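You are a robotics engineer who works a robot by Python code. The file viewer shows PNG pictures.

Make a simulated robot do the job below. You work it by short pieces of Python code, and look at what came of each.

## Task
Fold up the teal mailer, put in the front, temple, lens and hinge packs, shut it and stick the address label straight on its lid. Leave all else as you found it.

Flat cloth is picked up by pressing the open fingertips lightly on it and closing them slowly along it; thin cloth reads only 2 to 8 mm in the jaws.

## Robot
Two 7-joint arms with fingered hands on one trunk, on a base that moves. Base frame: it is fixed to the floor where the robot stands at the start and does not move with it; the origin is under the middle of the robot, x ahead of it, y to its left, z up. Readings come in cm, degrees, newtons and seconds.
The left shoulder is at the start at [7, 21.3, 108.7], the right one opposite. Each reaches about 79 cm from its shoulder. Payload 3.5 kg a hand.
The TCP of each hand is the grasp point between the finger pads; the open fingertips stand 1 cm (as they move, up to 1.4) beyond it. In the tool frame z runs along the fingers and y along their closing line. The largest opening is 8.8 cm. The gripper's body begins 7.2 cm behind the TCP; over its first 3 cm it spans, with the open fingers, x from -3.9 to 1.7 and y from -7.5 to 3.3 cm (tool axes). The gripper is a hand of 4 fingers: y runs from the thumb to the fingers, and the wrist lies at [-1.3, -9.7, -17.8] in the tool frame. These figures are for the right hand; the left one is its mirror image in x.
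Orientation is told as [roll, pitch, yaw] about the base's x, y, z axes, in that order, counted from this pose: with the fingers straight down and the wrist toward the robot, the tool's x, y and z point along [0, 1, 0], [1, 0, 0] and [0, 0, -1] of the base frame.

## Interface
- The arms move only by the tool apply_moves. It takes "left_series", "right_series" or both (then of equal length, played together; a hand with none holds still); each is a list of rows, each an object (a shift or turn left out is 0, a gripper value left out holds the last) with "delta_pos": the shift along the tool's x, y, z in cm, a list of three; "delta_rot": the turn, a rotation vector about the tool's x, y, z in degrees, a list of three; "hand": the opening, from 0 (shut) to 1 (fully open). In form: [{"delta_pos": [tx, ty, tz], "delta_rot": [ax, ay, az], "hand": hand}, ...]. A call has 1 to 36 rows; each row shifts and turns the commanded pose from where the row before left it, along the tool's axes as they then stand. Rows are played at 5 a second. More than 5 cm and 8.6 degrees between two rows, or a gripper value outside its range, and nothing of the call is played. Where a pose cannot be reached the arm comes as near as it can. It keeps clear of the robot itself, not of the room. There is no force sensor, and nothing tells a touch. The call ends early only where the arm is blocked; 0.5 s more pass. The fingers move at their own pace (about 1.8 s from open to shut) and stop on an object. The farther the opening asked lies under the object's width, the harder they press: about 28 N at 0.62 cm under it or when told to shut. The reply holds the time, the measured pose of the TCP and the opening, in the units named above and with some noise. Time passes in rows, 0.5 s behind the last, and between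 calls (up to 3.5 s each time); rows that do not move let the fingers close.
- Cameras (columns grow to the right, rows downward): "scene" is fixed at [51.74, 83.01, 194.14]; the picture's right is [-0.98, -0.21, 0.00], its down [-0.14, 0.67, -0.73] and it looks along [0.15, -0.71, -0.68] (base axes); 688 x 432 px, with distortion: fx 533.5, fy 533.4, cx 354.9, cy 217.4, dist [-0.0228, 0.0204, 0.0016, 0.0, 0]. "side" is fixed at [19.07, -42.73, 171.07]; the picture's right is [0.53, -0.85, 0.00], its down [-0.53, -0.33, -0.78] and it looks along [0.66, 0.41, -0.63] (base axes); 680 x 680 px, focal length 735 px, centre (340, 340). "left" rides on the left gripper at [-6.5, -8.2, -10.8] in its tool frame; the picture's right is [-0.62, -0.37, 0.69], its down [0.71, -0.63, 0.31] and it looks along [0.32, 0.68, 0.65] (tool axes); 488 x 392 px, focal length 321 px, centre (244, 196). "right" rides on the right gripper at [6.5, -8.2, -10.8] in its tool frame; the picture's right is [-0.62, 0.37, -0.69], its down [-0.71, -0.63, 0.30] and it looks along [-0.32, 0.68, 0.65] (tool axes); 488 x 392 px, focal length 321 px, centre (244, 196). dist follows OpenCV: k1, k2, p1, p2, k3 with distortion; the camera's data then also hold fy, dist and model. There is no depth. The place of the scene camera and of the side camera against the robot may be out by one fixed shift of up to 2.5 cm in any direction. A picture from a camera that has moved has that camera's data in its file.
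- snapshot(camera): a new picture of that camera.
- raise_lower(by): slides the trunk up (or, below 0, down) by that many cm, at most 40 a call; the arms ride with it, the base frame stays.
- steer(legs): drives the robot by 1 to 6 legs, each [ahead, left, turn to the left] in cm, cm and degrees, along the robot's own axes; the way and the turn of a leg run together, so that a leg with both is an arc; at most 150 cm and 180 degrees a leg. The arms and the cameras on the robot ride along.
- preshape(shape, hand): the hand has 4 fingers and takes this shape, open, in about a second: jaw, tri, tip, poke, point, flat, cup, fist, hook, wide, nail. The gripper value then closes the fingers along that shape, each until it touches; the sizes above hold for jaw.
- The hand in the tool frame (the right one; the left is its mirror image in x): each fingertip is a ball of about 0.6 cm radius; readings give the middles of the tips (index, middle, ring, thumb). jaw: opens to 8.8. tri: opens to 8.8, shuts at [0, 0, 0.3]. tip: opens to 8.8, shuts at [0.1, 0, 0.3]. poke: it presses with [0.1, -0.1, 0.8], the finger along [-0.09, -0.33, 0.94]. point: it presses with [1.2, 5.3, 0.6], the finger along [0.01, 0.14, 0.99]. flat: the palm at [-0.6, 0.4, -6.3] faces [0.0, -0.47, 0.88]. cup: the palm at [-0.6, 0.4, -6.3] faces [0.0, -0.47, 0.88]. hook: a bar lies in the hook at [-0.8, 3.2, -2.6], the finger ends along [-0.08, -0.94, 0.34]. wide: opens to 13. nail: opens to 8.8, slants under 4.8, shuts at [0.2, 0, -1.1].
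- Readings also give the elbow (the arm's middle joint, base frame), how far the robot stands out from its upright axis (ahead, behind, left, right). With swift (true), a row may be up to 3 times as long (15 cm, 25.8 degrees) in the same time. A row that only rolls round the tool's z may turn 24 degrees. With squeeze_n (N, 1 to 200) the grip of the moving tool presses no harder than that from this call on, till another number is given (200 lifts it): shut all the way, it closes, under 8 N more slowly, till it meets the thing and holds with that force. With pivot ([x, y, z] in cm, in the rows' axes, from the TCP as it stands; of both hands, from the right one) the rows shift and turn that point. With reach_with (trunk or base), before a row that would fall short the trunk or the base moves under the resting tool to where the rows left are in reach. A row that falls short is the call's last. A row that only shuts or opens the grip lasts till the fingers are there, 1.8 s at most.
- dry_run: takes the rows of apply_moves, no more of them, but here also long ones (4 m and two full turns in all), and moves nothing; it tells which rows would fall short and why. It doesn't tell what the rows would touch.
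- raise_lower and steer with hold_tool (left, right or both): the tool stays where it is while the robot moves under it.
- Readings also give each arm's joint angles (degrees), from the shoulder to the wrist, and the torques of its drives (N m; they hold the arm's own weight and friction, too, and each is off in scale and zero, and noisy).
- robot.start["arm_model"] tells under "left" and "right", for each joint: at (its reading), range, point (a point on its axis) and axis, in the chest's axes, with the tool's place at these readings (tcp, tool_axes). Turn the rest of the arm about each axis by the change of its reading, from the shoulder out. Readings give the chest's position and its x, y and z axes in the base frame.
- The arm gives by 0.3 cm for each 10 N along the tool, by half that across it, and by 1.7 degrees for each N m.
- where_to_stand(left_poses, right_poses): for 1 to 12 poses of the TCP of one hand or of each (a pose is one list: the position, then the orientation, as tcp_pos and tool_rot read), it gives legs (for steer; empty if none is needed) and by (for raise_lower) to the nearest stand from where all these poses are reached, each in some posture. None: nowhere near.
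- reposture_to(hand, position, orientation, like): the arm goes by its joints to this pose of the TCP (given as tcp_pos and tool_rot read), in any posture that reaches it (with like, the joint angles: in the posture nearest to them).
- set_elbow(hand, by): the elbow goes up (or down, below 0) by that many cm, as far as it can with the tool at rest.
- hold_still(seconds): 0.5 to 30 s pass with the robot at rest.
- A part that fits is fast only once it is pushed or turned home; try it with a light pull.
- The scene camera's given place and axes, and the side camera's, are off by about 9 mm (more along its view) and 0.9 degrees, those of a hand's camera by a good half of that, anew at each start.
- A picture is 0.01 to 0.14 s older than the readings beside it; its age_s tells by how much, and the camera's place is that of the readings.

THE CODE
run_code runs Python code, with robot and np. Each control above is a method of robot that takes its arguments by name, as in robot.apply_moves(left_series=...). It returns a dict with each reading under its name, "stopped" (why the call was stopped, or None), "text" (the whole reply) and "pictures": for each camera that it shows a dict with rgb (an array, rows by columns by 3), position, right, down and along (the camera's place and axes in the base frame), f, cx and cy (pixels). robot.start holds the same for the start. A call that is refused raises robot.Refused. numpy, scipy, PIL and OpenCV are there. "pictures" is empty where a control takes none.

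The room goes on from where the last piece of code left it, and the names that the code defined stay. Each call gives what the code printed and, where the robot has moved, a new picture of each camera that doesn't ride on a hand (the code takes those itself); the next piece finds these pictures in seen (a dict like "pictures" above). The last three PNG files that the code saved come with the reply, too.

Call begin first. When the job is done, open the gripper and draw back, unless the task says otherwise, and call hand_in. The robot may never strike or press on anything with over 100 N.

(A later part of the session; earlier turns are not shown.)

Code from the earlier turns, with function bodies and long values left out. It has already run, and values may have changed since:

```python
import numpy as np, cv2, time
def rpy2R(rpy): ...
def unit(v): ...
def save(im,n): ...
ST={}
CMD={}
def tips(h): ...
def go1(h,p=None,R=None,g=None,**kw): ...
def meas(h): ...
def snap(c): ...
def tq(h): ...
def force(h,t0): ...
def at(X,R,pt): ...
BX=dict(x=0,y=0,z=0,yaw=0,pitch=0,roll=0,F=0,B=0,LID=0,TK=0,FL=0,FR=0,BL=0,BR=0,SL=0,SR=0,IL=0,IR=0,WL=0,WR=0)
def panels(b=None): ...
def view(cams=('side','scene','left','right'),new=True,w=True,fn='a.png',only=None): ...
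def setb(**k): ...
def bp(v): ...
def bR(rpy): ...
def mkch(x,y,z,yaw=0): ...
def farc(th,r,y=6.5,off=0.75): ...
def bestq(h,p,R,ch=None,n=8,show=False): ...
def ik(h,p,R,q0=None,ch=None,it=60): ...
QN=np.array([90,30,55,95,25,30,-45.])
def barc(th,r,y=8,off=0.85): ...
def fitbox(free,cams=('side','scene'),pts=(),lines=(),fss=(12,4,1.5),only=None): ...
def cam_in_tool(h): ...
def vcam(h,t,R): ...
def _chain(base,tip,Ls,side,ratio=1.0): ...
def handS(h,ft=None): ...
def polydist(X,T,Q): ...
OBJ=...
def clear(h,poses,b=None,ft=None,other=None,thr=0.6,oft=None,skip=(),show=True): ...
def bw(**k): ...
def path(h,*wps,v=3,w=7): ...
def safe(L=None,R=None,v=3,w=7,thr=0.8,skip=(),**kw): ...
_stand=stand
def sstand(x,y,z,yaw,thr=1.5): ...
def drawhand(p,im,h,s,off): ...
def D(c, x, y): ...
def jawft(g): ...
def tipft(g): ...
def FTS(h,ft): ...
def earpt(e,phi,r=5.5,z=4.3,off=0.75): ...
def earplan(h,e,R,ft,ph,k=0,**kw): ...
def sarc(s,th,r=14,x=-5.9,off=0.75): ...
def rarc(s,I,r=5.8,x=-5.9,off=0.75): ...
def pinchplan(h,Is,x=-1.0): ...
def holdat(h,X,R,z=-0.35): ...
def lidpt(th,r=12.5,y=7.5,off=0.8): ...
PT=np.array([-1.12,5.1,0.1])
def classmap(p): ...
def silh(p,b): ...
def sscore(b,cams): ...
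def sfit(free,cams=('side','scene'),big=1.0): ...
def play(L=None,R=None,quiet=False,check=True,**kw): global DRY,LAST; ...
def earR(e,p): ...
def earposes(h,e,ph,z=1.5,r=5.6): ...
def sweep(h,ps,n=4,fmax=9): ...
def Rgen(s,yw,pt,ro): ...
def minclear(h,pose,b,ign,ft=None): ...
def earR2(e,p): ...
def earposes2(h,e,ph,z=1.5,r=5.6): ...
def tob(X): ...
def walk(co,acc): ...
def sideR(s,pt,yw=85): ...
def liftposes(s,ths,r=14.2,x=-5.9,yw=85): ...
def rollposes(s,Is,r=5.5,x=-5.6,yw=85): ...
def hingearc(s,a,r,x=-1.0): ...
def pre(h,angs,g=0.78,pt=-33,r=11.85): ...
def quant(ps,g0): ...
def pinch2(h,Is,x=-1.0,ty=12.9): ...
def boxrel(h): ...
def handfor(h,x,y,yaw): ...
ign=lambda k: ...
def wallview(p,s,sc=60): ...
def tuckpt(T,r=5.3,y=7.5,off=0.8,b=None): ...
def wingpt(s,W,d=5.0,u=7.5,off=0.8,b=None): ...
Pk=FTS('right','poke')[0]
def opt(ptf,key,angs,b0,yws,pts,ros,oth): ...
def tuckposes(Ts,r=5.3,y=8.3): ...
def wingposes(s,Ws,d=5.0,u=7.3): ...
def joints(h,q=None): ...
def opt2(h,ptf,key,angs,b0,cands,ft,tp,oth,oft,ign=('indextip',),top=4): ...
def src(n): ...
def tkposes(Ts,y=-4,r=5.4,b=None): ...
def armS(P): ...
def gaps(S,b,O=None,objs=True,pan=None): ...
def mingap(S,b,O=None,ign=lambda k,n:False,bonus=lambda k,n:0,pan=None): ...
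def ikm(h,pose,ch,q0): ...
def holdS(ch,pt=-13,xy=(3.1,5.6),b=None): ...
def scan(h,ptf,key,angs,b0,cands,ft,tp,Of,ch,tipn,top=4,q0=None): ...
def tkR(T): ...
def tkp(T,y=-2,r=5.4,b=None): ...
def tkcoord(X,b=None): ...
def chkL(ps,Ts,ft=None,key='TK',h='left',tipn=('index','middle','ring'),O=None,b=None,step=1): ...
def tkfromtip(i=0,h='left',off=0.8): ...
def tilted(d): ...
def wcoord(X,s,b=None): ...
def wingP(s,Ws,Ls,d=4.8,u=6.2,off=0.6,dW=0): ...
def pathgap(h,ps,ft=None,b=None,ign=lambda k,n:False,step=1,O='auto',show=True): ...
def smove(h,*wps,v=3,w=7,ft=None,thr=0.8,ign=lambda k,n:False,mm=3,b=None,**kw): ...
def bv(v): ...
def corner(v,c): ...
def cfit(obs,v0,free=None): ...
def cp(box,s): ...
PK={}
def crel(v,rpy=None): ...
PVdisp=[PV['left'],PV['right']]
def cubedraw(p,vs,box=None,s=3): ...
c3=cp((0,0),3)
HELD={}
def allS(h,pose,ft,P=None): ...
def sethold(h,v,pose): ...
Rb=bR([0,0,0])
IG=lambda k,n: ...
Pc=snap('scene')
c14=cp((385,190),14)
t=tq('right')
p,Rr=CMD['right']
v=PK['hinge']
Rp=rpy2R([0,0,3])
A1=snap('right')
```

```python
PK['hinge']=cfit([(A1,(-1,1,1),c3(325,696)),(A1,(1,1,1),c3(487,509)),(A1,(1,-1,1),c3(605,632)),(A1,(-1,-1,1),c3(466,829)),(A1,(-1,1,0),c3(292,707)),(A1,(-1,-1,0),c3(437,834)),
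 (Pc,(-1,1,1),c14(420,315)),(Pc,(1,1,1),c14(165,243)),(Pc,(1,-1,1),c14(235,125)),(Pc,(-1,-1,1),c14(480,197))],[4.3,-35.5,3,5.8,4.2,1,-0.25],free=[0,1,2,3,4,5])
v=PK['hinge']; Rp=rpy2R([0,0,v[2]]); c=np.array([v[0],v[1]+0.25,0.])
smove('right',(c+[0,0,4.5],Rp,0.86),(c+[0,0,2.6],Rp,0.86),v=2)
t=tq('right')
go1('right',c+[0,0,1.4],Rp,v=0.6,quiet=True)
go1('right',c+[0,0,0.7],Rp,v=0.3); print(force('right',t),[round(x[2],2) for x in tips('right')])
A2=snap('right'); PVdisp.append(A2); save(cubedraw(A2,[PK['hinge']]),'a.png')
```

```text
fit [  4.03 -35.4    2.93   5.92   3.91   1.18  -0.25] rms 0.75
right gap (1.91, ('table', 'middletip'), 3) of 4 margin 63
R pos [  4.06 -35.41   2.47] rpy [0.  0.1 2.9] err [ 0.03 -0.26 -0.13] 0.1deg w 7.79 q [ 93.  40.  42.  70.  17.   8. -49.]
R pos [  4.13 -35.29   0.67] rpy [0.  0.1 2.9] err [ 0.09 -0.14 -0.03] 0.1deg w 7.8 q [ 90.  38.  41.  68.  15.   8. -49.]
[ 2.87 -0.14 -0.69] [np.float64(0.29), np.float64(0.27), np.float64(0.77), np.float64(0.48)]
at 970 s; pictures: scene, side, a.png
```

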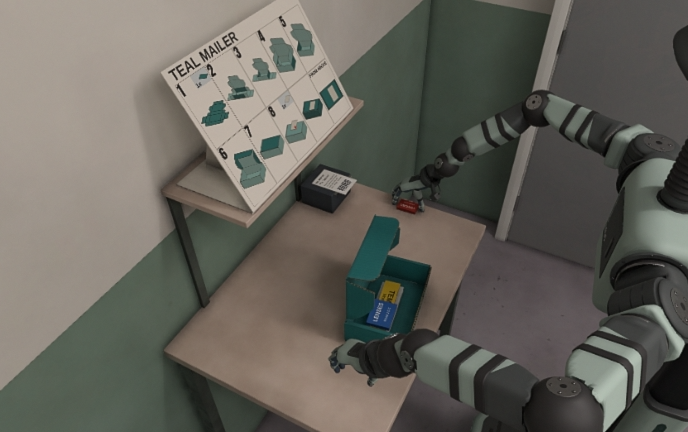

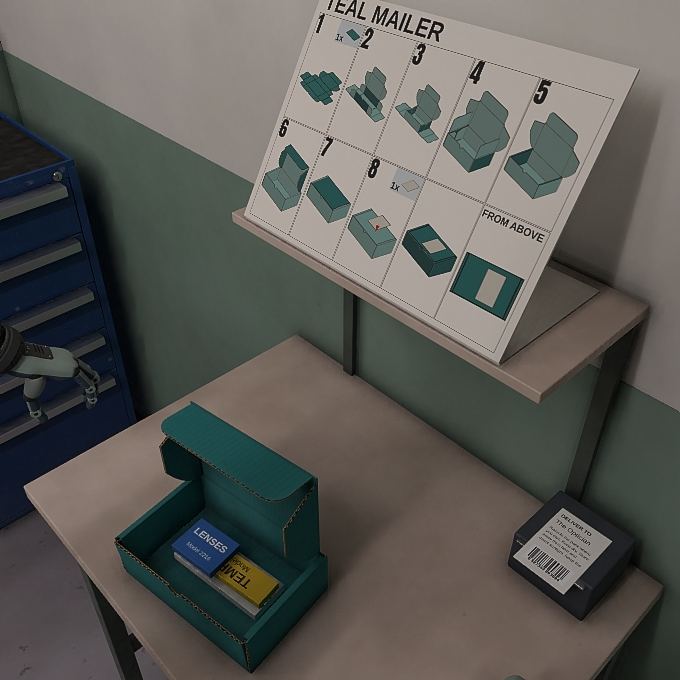

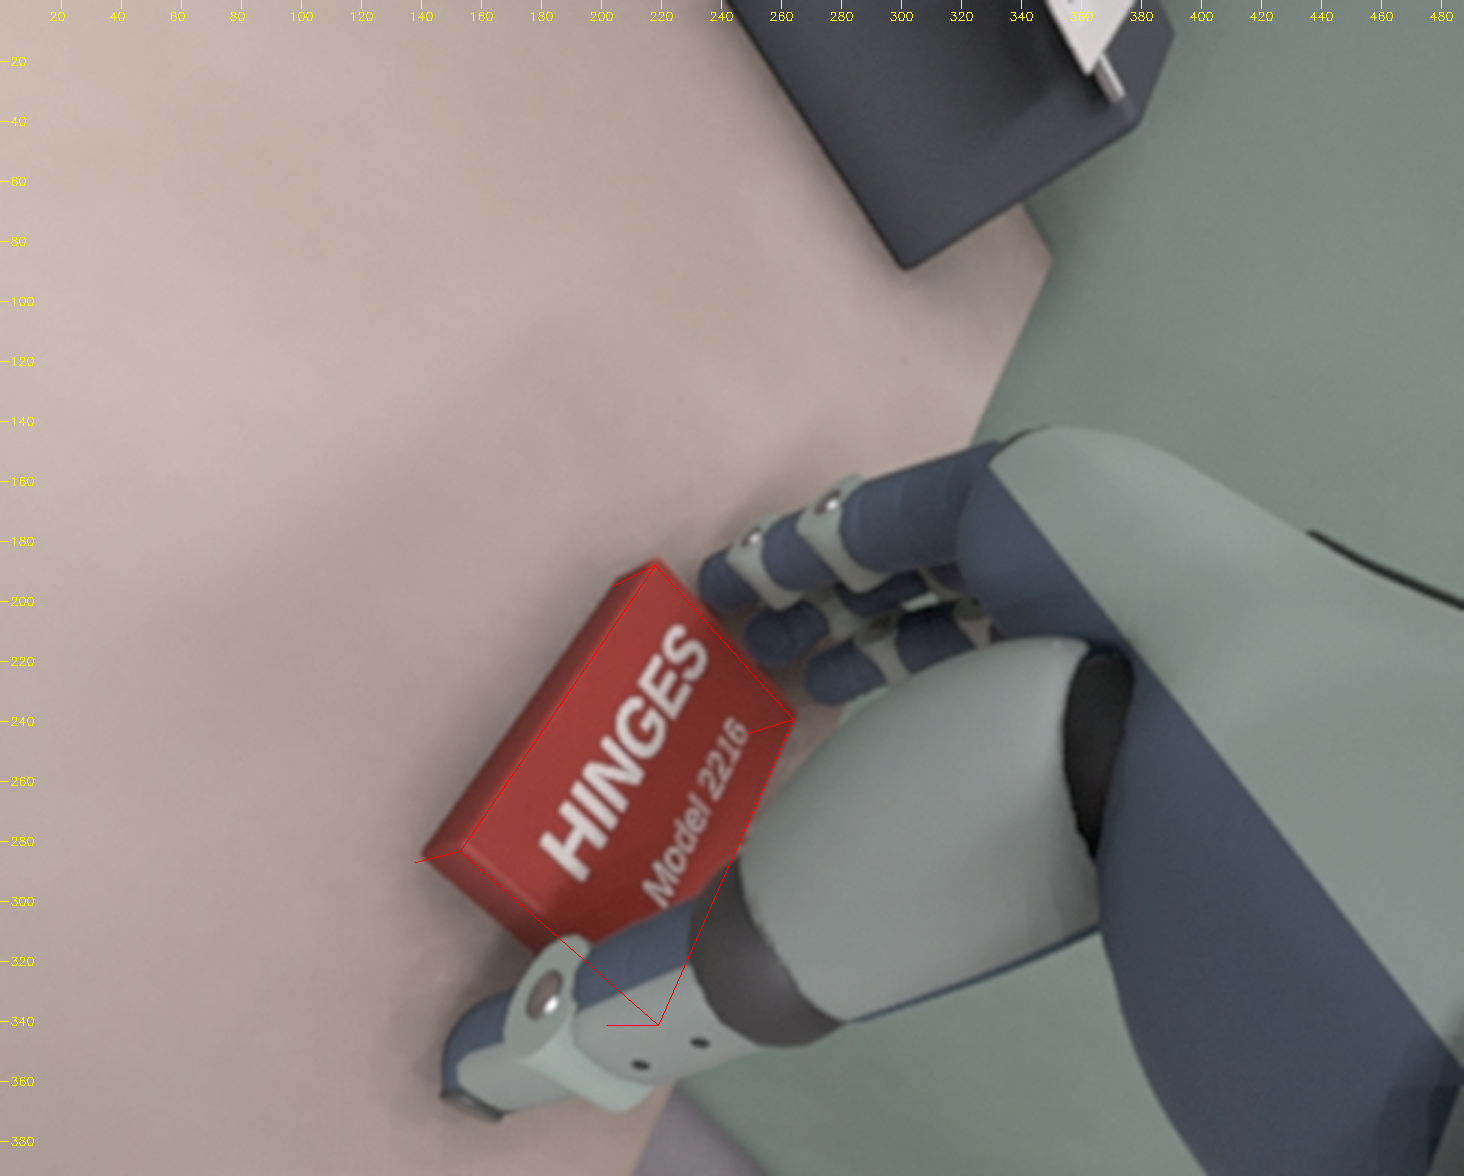

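```python
p,Rr=CMD['right']; go1('right',p+[-0.1,0.45,0.08],Rr,v=0.3,quiet=True)
p,Rr=CMD['right']
play(R=[(p,Rr,g) for g in (0.8,0.75,0.7,0.64,0.57,0.5,0.5)],squeeze_n=12)
print(ST['right_fingertips'])
go1('right',p+[0,0,3],Rr,v=0.8)
A4=snap('right'); v=PK['hinge'].copy(); v[6]+=3; save(cubedraw(A4,[v]),'a.png'); save(cubedraw(snap('scene'),[v],(375,175,450,235),10),'b.png')
```

```text
R pos [  4.1  -34.93   0.83] rpy [0.  0.1 3.1] err [ 0.17 -0.23  0.05] 0.2deg w 5.62 q [ 90.  38.  41.  68.  16.   8. -48.]
[[0.48, 3.33, 0.43], [-0.9, 3.33, 0.31], [-2.29, 3.31, -0.06], [0.03, -3.53, 0.3]]
R pos [  3.99 -34.85   3.86] rpy [0.  0.1 3.1] err [ 0.06 -0.15  0.08] 0.2deg w 5.62 q [ 94.  40.  42.  73.  19.   9. -49.]
at 975 s; pictures: scene, side, a.png, b.png
```

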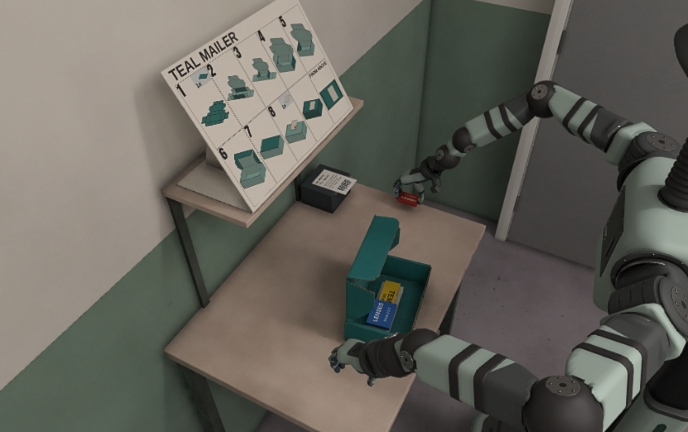

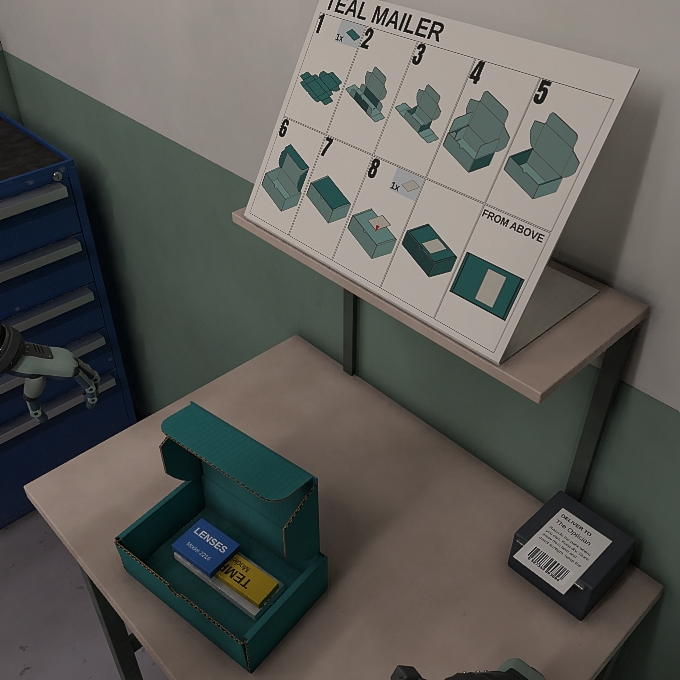

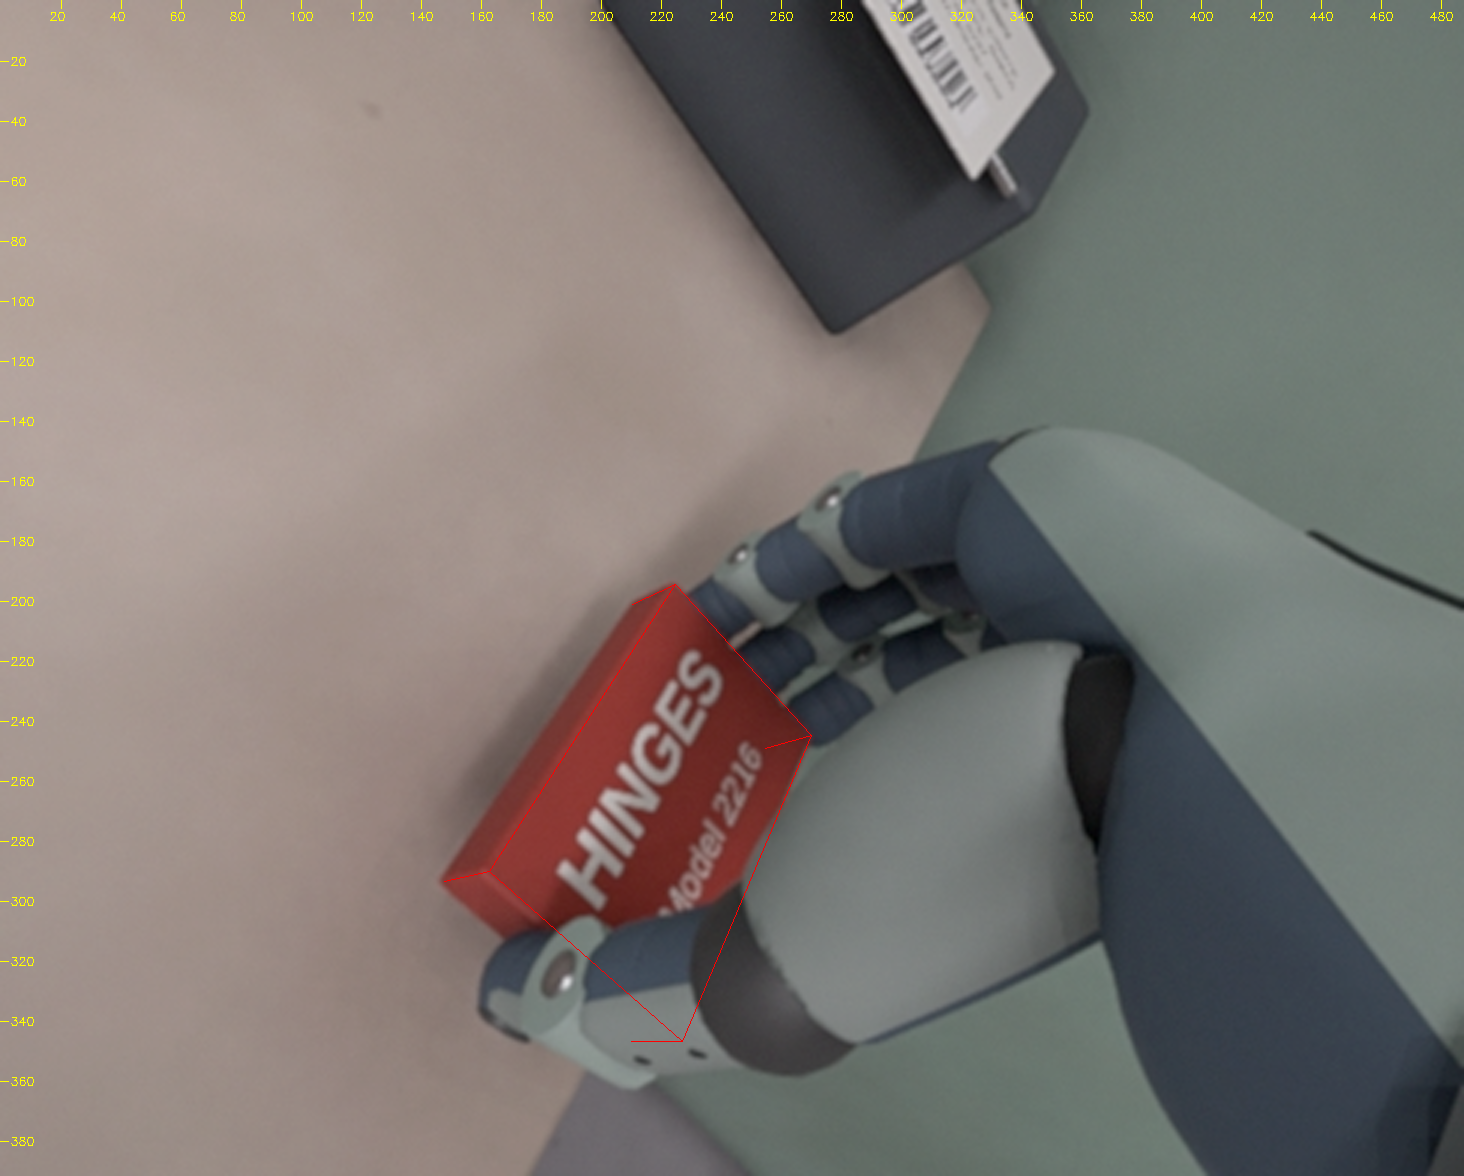

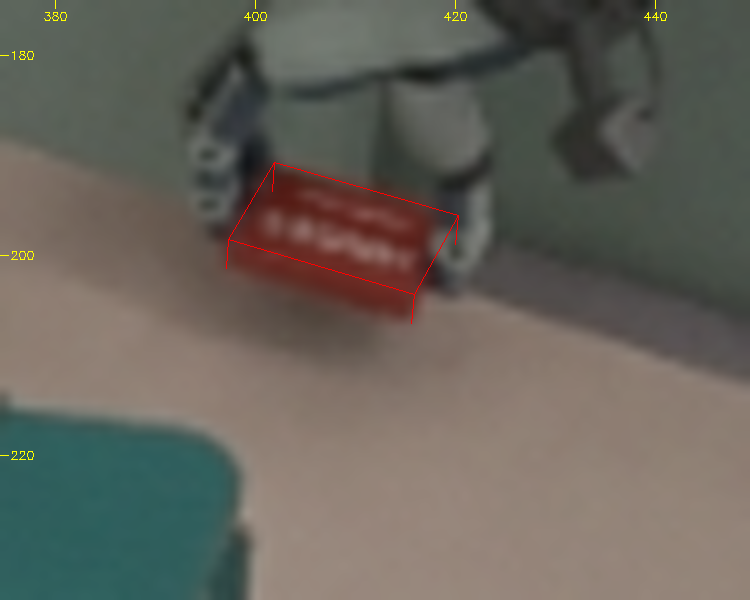

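```python
sethold('right',v,meas('right'))
smove('right',([2,-31,9],Rp),(bp([-5,-19,12]),bR([0,0,5])),v=2,w=5)
_stand(-66,10,42,5,hold_tool='right')
smove('right',(bp([-5.8,-12,11.7]),Rb),(bp([-5.3,-3.2,11.5]),Rb),(bp([-2.0,-3.2,9.5]),Rb),(bp([0.5,-3.2,6]),Rb),(bp([0.7,-3.2,4.4]),Rb),v=1.6,w=5,ign=IG)
view()
```

```text
right gap (4.27, ('table', 'pack'), 0) of 14 margin 31
R pos [ -8.38 -16.48  11.84] rpy [-0.1  0.  13.8] err [ 0.31 -0.04  0.01] 0.1deg w 5.45 q [108.  32.  51. 113.  42.  30. -26.]
chest [-65.99  10.5   41.67]
L pos [-17.76  48.58  16.34] rpy [ -0.   -0.4 -13.9] err [0. 0. 0.] 0.0deg w 5.05 q [128.  65.  34. 105.  30.   1. -73.]
R pos [ -8.43 -16.01  11.95] rpy [ 0.   0.  13.8] err [0. 0. 0.] 0.0deg w 5.36 q [113.  56.  41.  98.  27.  11. -60.]
right gap (1.35, ('WR', 'middle'), 5) of 19 margin 37
R pos [-5.44  0.14  4.28] rpy [ 0.  -0.1  8.6] err [0.02 0.1  0.05] 0.2deg w 5.45 q [ 96.  25.  47.  85.  29.  22. -35.]
at 988 s; pictures: scene, side, a.png
```

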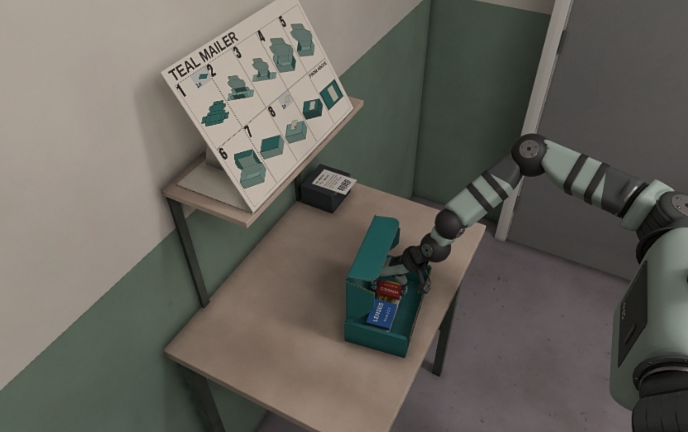

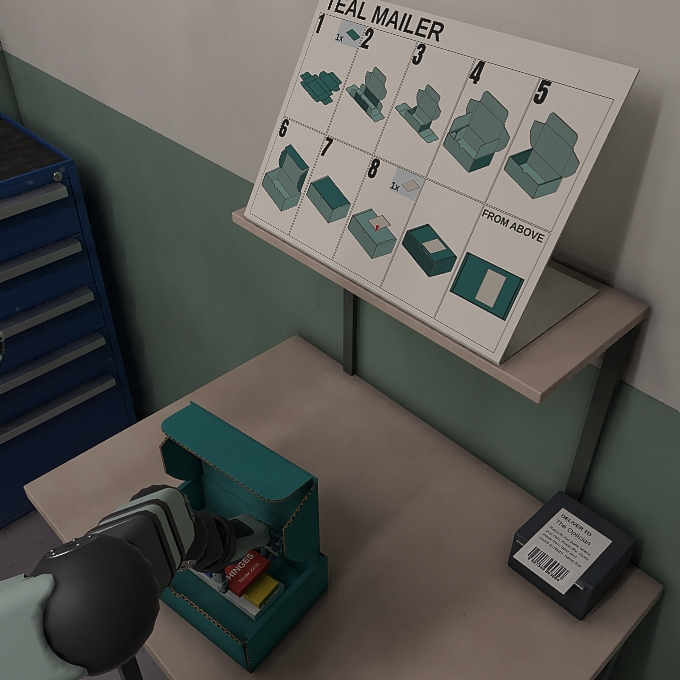

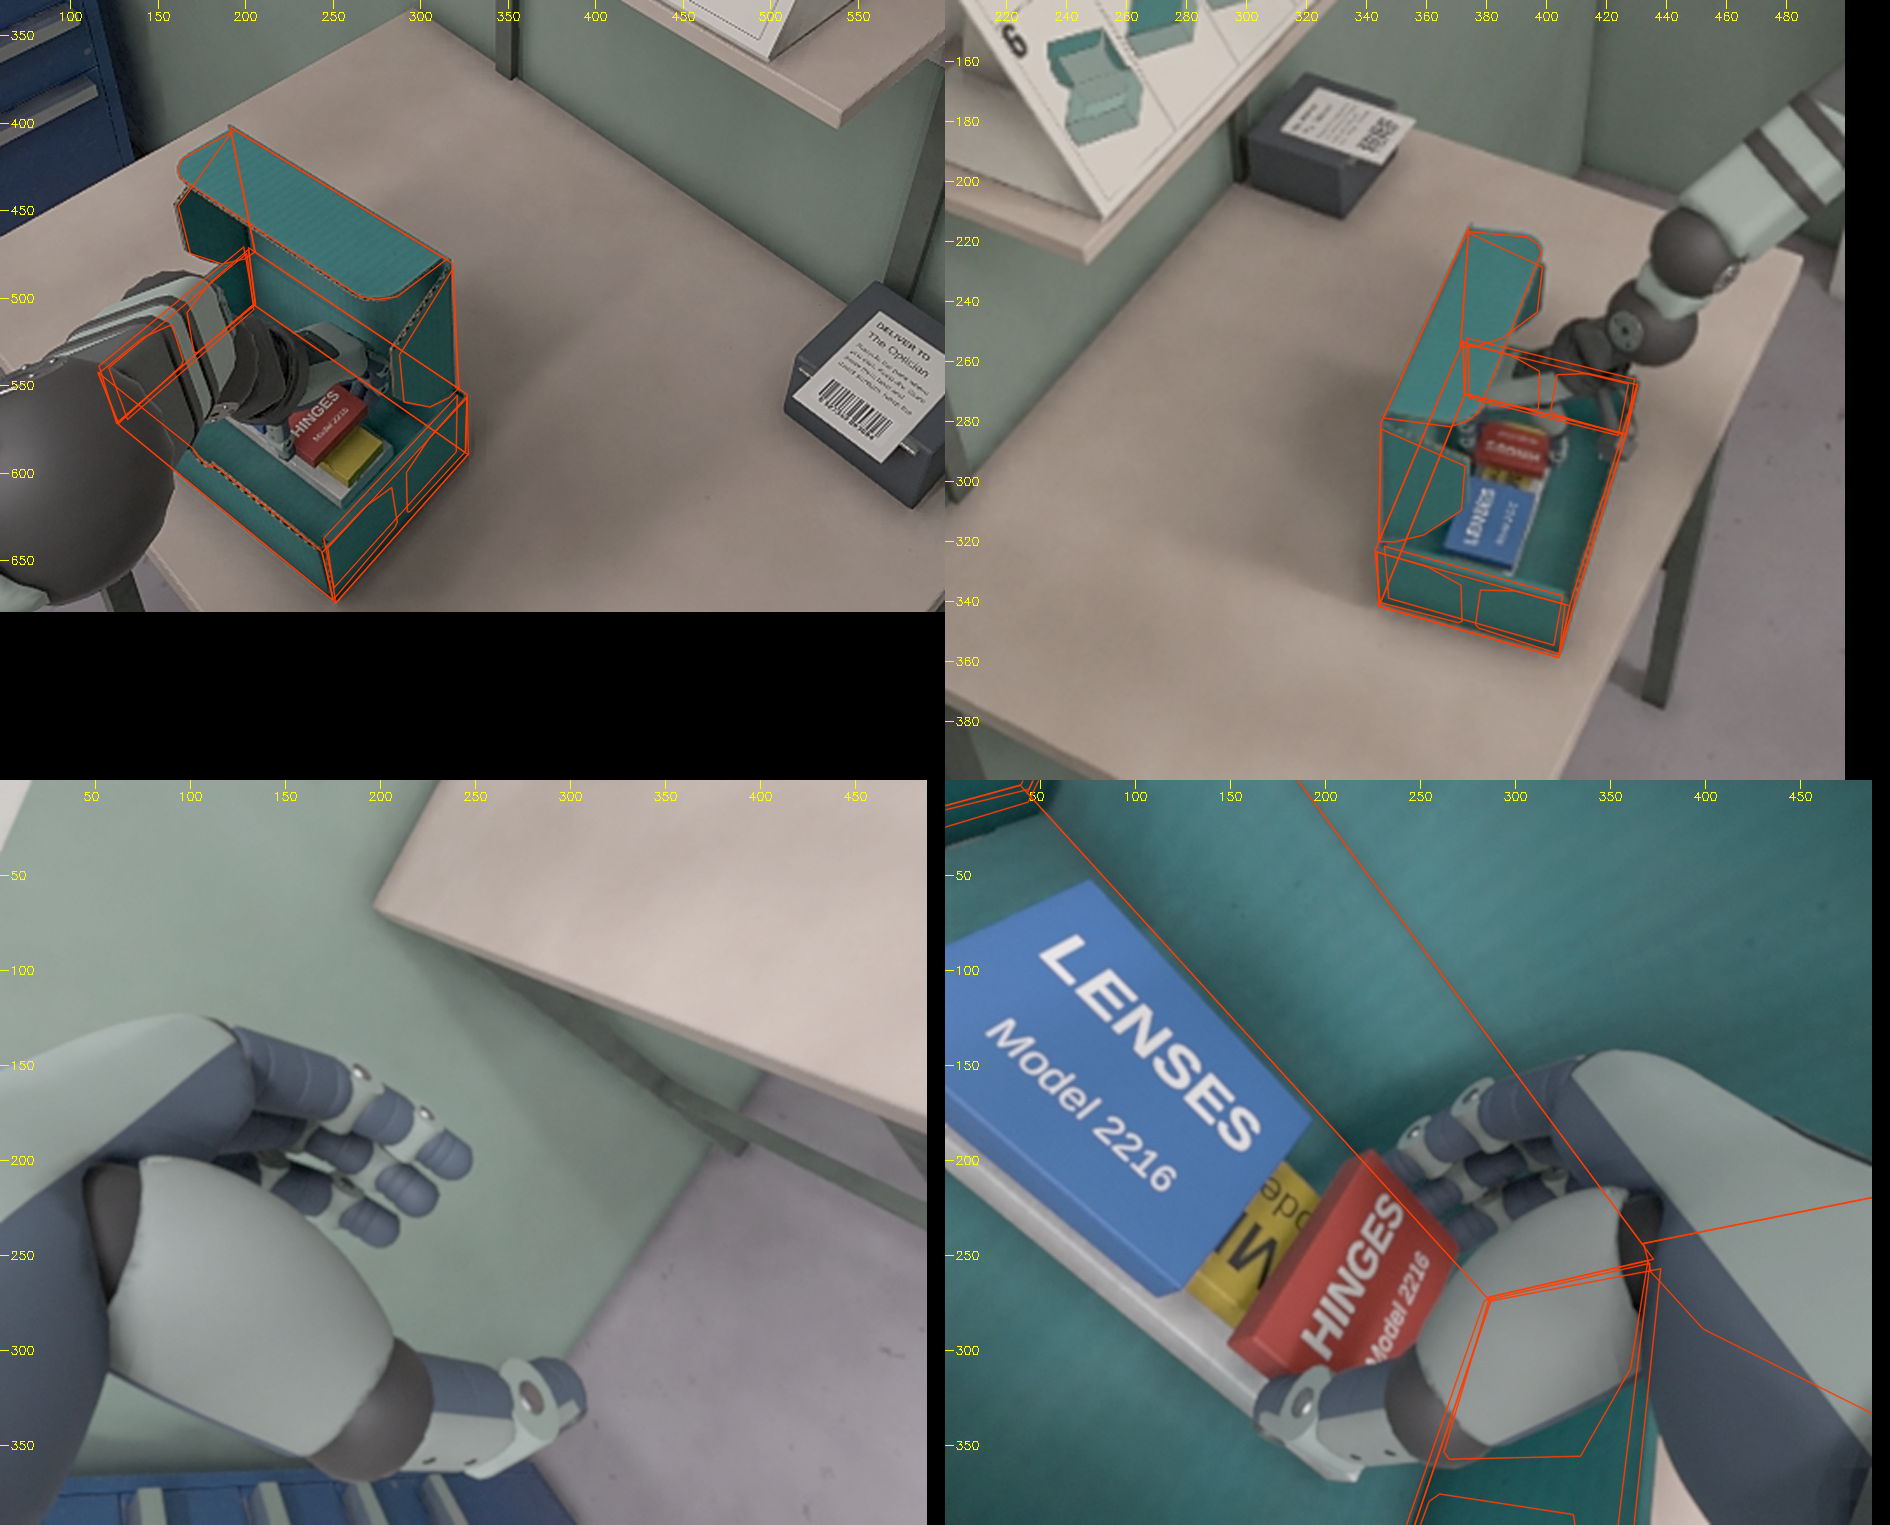

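```python
t=tq('right')
for z in (3.95,3.62):
    go1('right',bp([0.75,-3.2,z]),Rb,v=0.3); print(force('right',t))
p,Rr=CMD['right']
play(R=[(p,Rr,g) for g in (0.67,0.73,0.79,0.79)]); HELD.pop('right')
smove('right',(bp([0.6,-3.2,6]),Rb),(bp([-2,-3.2,9.5]),Rb),(bp([-6,-4,11.7]),Rb),v=1.5,ign=IG,thr=0.5)
A1=snap('right')
smove('right',(bp([-6.8,-12,12.5]),Rb),(bp([-6,-23,16]),bR([0,-10,45])),v=2.5)
view(); sfit(['x','y','yaw','LID','TK'],cams=('side','scene','right')); view(new=False)
```

```text
R pos [-5.24  0.26  3.88] rpy [-0.  -0.2  8.6] err [0.17 0.21 0.1 ] 0.2deg w 5.45 q [ 96.  24.  46.  84.  29.  22. -35.]
[ 3.5   2.02 -3.27]
R pos [-5.21  0.16  3.55] rpy [-0.  -0.2  8.6] err [0.21 0.11 0.1 ] 0.2deg w 5.45 q [ 95.  24.  46.  83.  28.  22. -35.]
[-0.69 -0.4   4.02]
R pos [-5.29  0.2   3.52] rpy [-0.  -0.2  8.6] err [0.12 0.15 0.07] 0.2deg w 6.95 q [ 94.  25.  48.  83.  29.  23. -36.]
right gap (1.2, ('LID', 'middle'), 0) of 9 margin 35
R pos [-11.78  -1.64  11.52] rpy [ 0.1 -0.4  8.6] err [ 0.19  0.13 -0.01] 0.4deg w 6.97 q [108.  35.  49. 109.  40.  29. -28.]
right gap (2.02, ('WR', 'middle'), 2) of 11 margin 35
R pos [ -9.12 -20.45  15.64] rpy [-0.  -9.9 53.6] err [-0.04  0.1  -0.19] 0.2deg w 6.97 q [ 116.   64.   34.   83.   12.  -32. -100.]
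{'x': -6.58, 'y': 3.1, 'yaw': 8.97, 'LID': 3.75, 'TK': 78.9}
at 996 s; pictures: scene, side, a.png
```

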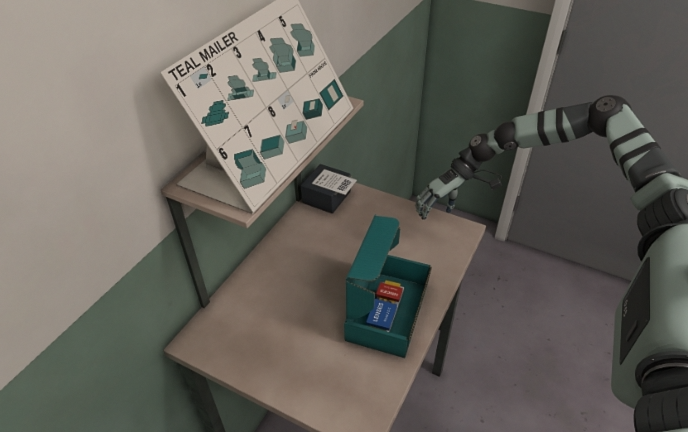

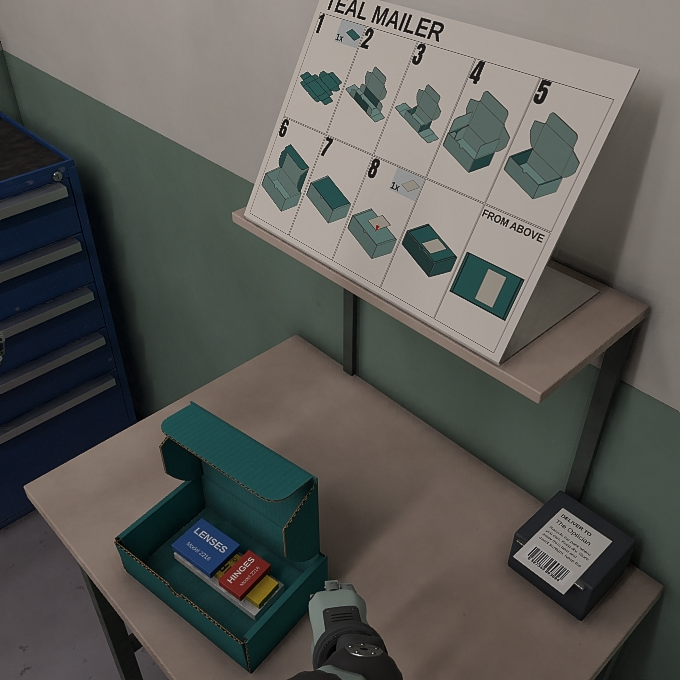

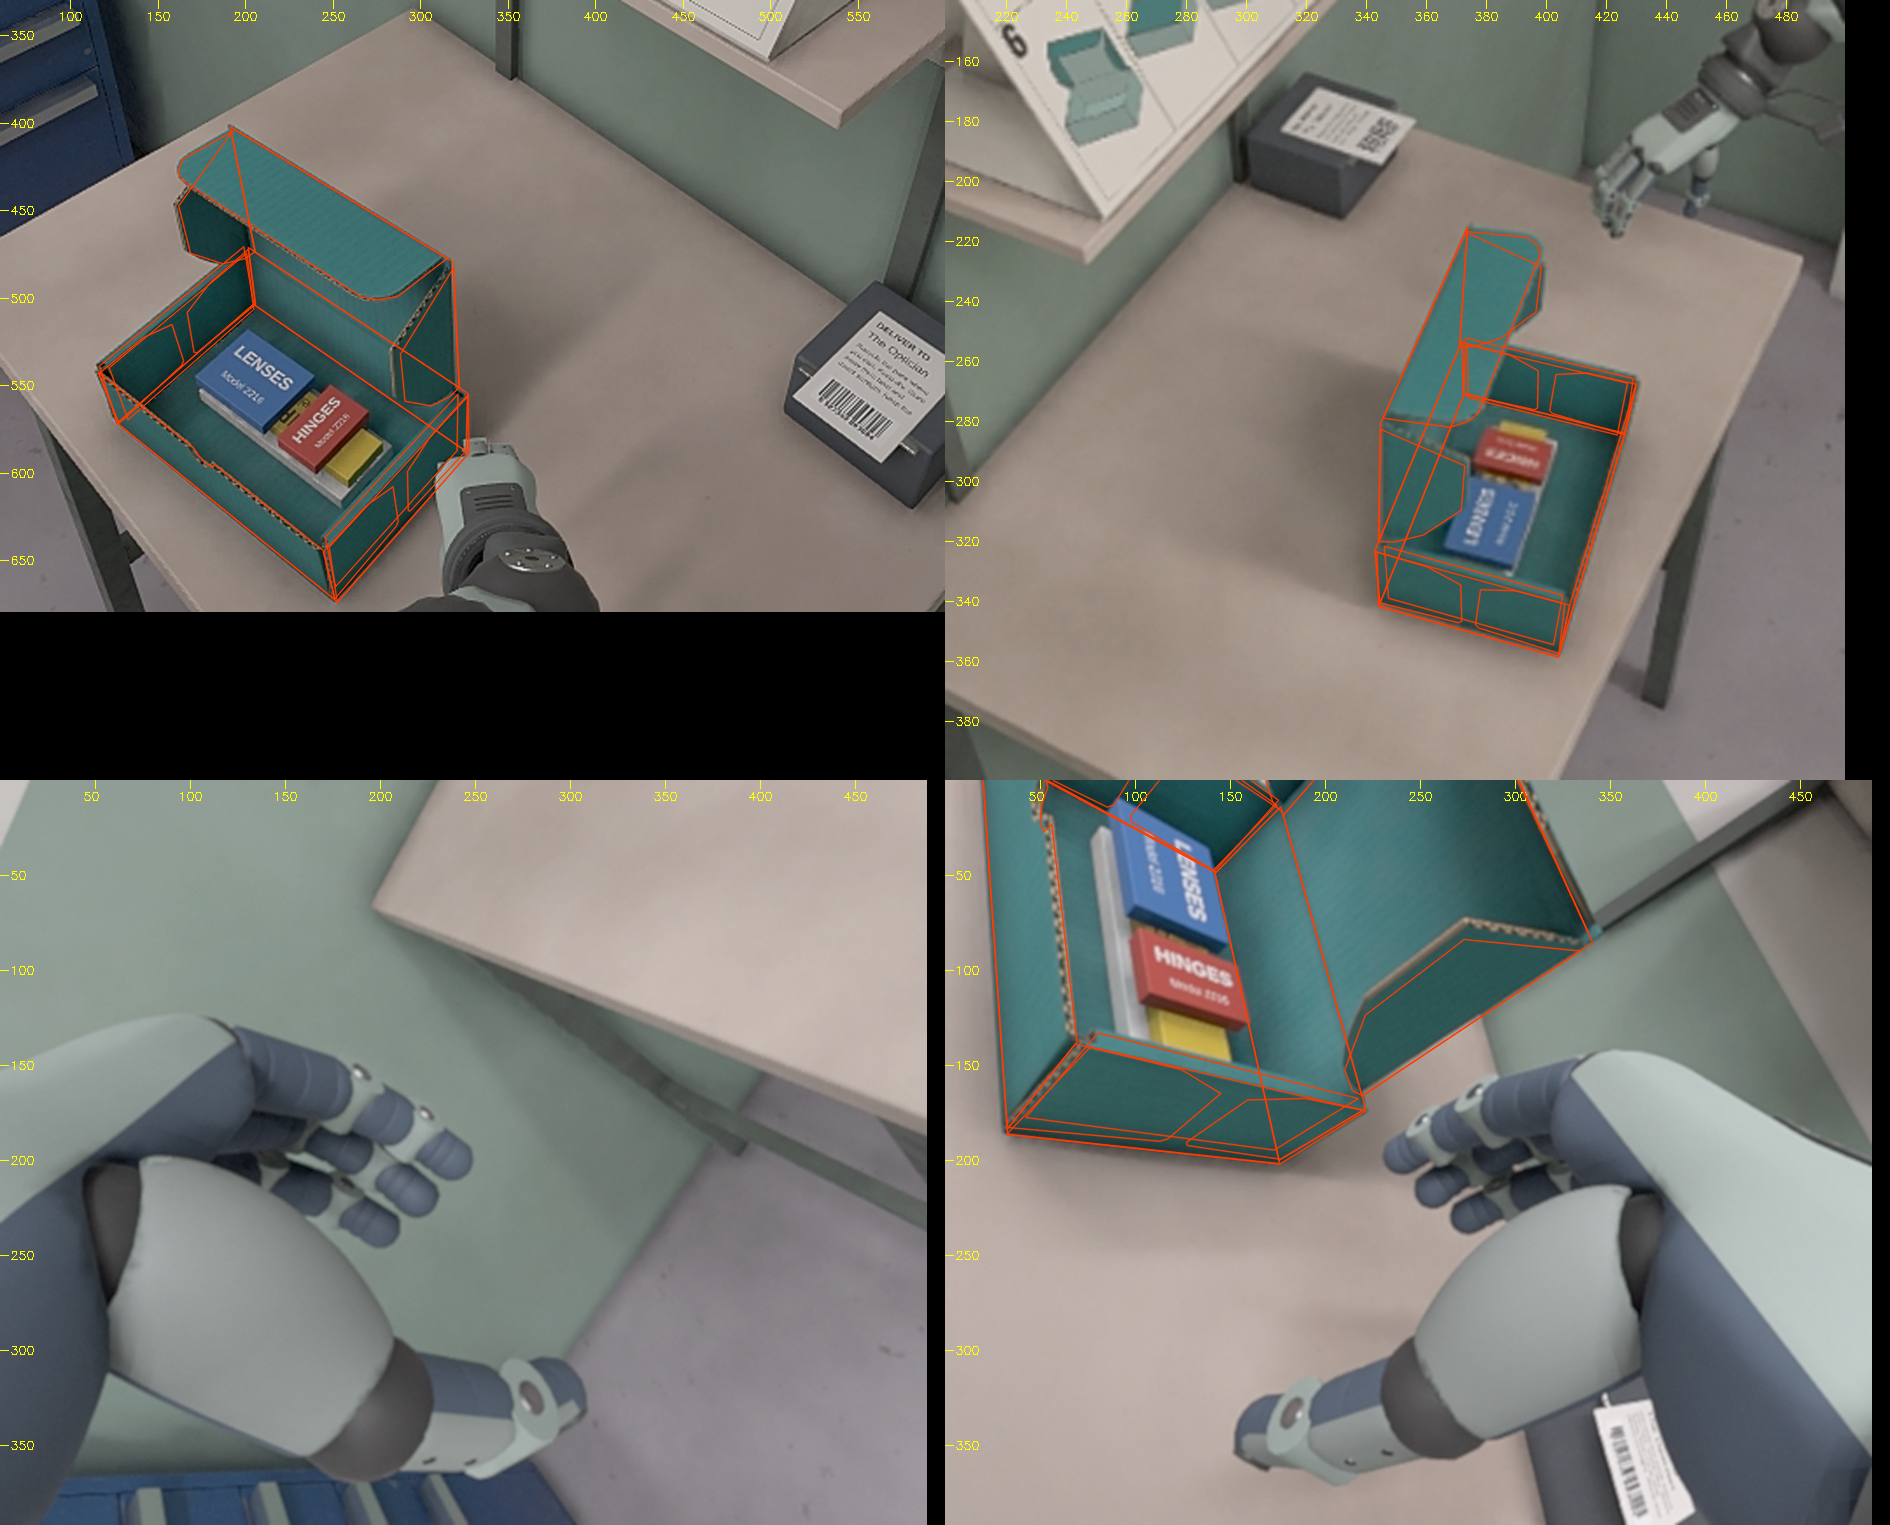

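```python
setb(x=-6.6,y=3.1,yaw=8.8,LID=3.75,TK=79,WL=95.5,WR=86)
def lidpt(L,u,y,off=0.8,b=None):
    Q=panels(dict(b or BX,LID=L))['LID'][1]; c=(Q[0]+Q[1])/2; e=unit(Q[1]-Q[0]); d=unit(Q[2]-Q[1]); n=np.cross(e,d)
    return c+d*u+e*y+n*off
def lcoord(X,b=None):
    Q=panels(b or BX)['LID'][1]; c=(Q[0]+Q[1])/2; e=unit(Q[1]-Q[0]); d=unit(Q[2]-Q[1]); n=np.cross(e,d)
    return np.round([(X-c)@d,(X-c)@e,(X-c)@n],2)
print(tob(lidpt(3.75,12,0)),tob(lidpt(92.25,12,3)))
ch=mkch(-56,0,42,10)
HS=Rgen(1,90,-38,0); J5=FTS('left',jawft(0.5))
holdL=(at(bp([0.5,11.45,8.3]),HS,J5[1]),HS)
q,m,P=ikm('left',holdL,ch,QN); OL=allS('left',holdL,jawft(0.5),P); print('left hold margin',m,q.round(0))
for L in (4,20,40,60): print(L,mingap(OL,dict(BX,LID=L),ign=lambda k,n:k in('SL','IL') and n[:3] in('ind','mid','rin')))
cands=[(ro,pt,yw) for ro in(-15,0,15,30,45) for pt in(-45,-30,-15,0,15) for yw in(45,60,75,90,105)]
uof=lambda L:np.interp(L,[4,25,45,58,92],[12.7,11.5,8.5,5.5,5.5])
scan('right',lambda L:lidpt(L,uof(L),1),'LID',[4,25,45,58,75,92],BX,cands,'poke',Pk,lambda L:OL,ch,['index'],top=6);
```

```text
[ 8.22 -0.   19.09] [-4.27  3.    7.87]
left hold margin 58.83588353641915 [  73.   36.   56.   66.  -24.  -54. -106.]
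4 (0.96, ('WL', 'ring'))
20 (0.29, ('WL', 'ring'))
40 (-0.1, ('WL', 'middle'))
60 (-0.33, ('WL', 'middle'))
LID 4 []
LID 25 [(1.31, (30, 15, 90), 21, ('LID', 'thumb')), (1.18, (30, 0, 90), 29, ('LID', 'thumb')), (1.13, (45, 0, 75), 28, ('LID', 'thumb')), (1.12, (15, 0, 105), 29, ('LID', 'thumb')), (1.06, (30, 15, 75), 28, ('LID', 'thumb')), (1.05, (15, -15, 105), 34, ('LID', 'thumb'))]
LID 45 [(np.float64(1.67), (45, 15, 75), 25, ('LID', 'thumb')), (1.63, (30, 15, 75), 29, ('LID', 'thumb')), (1.6, (30, 0, 90), 30, ('LID', 'thumb')), (1.59, (15, 0, 105), 30, ('LID', 'thumb')), (1.54, (45, 15, 60), 37, ('LID', 'thumb')), (1.52, (15, 15, 90), 27, ('LID', 'thumb'))]
LID 58 [(1.77, (15, 0, 105), 27, ('LID', 'index')), (1.76, (45, 15, 60), 32, ('LID', 'thumb')), (1.73, (30, 15, 60), 34, ('LID', 'thumb')), (np.float64(1.72), (30, 15, 75), 26, ('LID', 'thumb')), (1.7, (15, 15, 75), 30, ('LID', 'thumb')), (np.float64(1.62), (15, 15, 90), 24, ('LID', 'index'))]
LID 75 [(1.91, (30, 15, 45), 43, ('LID', 'thumb')), (1.89, (15, 15, 45), 41, ('LID', 'thumb')), (1.89, (15, 15, 60), 37, ('LID', 'index')), (1.88, (30, 15, 60), 35, ('LID', 'index')), (np.float64(1.84), (15, 0, 105), 28, ('LID', 'thumb')), (1.82, (15, 15, 75), 31, ('LID', 'index'))]
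LID 92 [(1.85, (15, 0, 45), 53, ('LID', 'thumb')), (1.85, (15, 0, 60), 49, ('LID', 'thumb')), (1.85, (15, 0, 75), 43, ('LID', 'thumb')), (1.85, (15, 0, 90), 35, ('LID', 'thumb')), (np.float64(1.83), (15, 0, 105), 27, ('LID', 'thumb')), (1.81, (0, 0, 60), 50, ('LID', 'thumb'))]
at 996 s; pictures: none, as the robot has not moved
```

```python
for g in (0.5,0.8,1.0):
  for pt in (-38,-50,-60):
    Rq=Rgen(1,90,pt,0); J=FTS('left',jawft(g)); pz=(at(bp([0.5,11.5,8.3]),Rq,J[1]),Rq); S=allS('left',pz,jawft(g))
    print(g,pt,mingap(S,dict(BX,LID=60),ign=lambda k,n:k in('SL','IL') and n[:3] in('ind','mid','rin')),[tob(pz[0]+Rq@f).round(1).tolist() for f in J])
PTr=PT*[-1,1,1]
cands=[(ro,pt,yw) for ro in(0,15,30,45) for pt in(-45,-30,-15,0,15) for yw in(45,60,75,90,105)]
print('point'); scan('right',lambda L:lidpt(L,uof(L),1),'LID',[4,25,45,58,75,92],BX,cands,'point',PTr,lambda L:OL,ch,['index'],top=4);
print('jaw'); scan('right',lambda L:lidpt(L,uof(L),1),'LID',[4,25,45,58,75,92],BX,cands,jawft(0.0),np.array(jawft(0.0)[0]),lambda L:OL,ch,['index','thumb','middle'],top=4);
```

```text
0.5 -38 (-0.28, ('WL', 'middle')) [[-0.9, 11.5, 8.2], [0.5, 11.5, 8.1], [1.9, 11.7, 8.4], [-0.4, 16.0, 4.7]]
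0.5 -50 (-0.0, ('WL', 'middle')) [[-0.9, 11.5, 8.2], [0.5, 11.5, 8.1], [1.9, 11.7, 8.3], [-0.4, 15.2, 3.9]]
0.5 -60 (0.24, ('WL', 'middle')) [[-0.9, 11.5, 8.2], [0.5, 11.5, 8.1], [1.9, 11.8, 8.3], [-0.4, 14.4, 3.3]]
0.8 -38 (0.07, ('WL', 'middle')) [[-0.9, 11.5, 8.2], [0.5, 11.5, 8.1], [1.9, 11.7, 8.4], [-0.4, 18.1, 3.2]]
0.8 -50 (0.28, ('WL', 'middletip')) [[-0.9, 11.5, 8.2], [0.5, 11.5, 8.1], [1.9, 11.7, 8.3], [-0.4, 16.9, 1.9]]
0.8 -60 (0.28, ('WL', 'middletip')) [[-0.9, 11.5, 8.2], [0.5, 11.5, 8.1], [1.9, 11.8, 8.3], [-0.4, 15.8, 1.1]]
1.0 -38 (0.28, ('WL', 'middletip')) [[-0.9, 11.5, 8.2], [0.5, 11.5, 8.1], [1.9, 11.7, 8.4], [-0.4, 19.5, 2.1]]
1.0 -50 (0.28, ('WL', 'middletip')) [[-0.9, 11.5, 8.2], [0.5, 11.5, 8.1], [1.9, 11.7, 8.3], [-0.4, 18.1, 0.6]]
1.0 -60 (-0.62, ('table', 'thumbtip')) [[-0.9, 11.5, 8.2], [0.5, 11.5, 8.1], [1.9, 11.8, 8.3], [-0.4, 16.7, -0.4]]
point
LID 4 [(0.63, (15, 15, 90), 24, ('TK', 'index')), (0.5, (15, 15, 75), 31, ('TK', 'thumb')), (0.5, (30, 15, 75), 27, ('LID', 'thumb')), (0.39, (0, -15, 105), 31, ('TK', 'index'))]
LID 25 [(np.float64(1.7), (30, 15, 90), 25, ('LID', 'thumb')), (1.68, (15, 0, 105), 30, ('LID', 'index')), (np.float64(1.53), (15, 15, 105), 23, ('LID', 'index')), (1.42, (30, 0, 90), 28, ('LID', 'thumb'))]
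LID 45 [(1.95, (15, 0, 105), 32, ('LID', 'index')), (1.93, (15, 15, 90), 32, ('LID', 'index')), (1.93, (45, 15, 75), 32, ('LID', 'thumb')), (1.81, (30, 0, 90), 34, ('LID', 'thumb'))]
LID 58 [(2.12, (30, 15, 75), 33, ('LID', 'index')), (2.07, (15, 15, 75), 37, ('LID', 'index')), (np.float64(1.95), (15, 15, 90), 29, ('LID', 'index')), (1.94, (0, 0, 105), 38, ('LID', 'index'))]
LID 75 [(2.12, (15, 15, 45), 50, ('LID', 'index')), (2.11, (15, 15, 60), 45, ('LID', 'index')), (2.1, (15, 15, 75), 38, ('LID', 'index')), (2.09, (0, 15, 60), 46, ('LID', 'index'))]
LID 92 [(2.08, (0, 15, 45), 46, ('LID', 'index')), (2.08, (0, 15, 60), 46, ('LID', 'index')), (2.08, (0, 15, 75), 43, ('LID', 'index')), (2.08, (0, 15, 90), 38, ('LID', 'index'))]
jaw
LID 4 [(0.69, (30, -30, 75), 31, ('LID', 'thumbbase')), (0.67, (30, -15, 75), 33, ('TK', 'thumb')), (0.6, (30, -45, 75), 17, ('LID', 'thumbbase')), (0.5, (15, 15, 90), 20, ('TK', 'index'))]
LID 25 [(1.64, (30, 0, 90), 29, ('LID', 'index')), (1.51, (30, -15, 90), 28, ('LID', 'thumb')), (1.47, (15, -15, 90), 45, ('LID', 'thumb')), (1.46, (15, 0, 90), 37, ('LID', 'index'))]
LID 45 [(1.71, (15, 15, 75), 33, ('LID', 'ringtip')), (1.7, (15, -15, 105), 35, ('LID', 'index')), (1.69, (15, 0, 90), 38, ('LID', 'index')), (1.56, (0, 15, 75), 37, ('LID', 'index'))]
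LID 58 [(1.67, (0, 0, 90), 42, ('LID', 'index')), (1.62, (0, 15, 75), 35, ('LID', 'index')), (1.61, (0, 15, 60), 37, ('LID', 'thumb')), (1.58, (0, -15, 105), 42, ('LID', 'thumb'))]
LID 75 [(1.16, (0, 0, 90), 43, ('LID', 'ringtip')), (1.15, (0, -15, 90), 50, ('LID', 'ringtip')), (1.15, (0, 15, 90), 33, ('LID', 'ringtip')), (1.13, (0, -15, 105), 42, ('LID', 'ringtip'))]
LID 92 [(0.36, (0, 0, 45), 46, ('LID', 'ringtip')), (0.36, (0, 0, 60), 51, ('LID', 'ringtip')), (0.36, (0, 0, 75), 48, ('LID', 'ringtip')), (0.36, (0, 0, 90), 43, ('LID', 'ringtip'))]
at 996 s; pictures: none, as the robot has not moved
```

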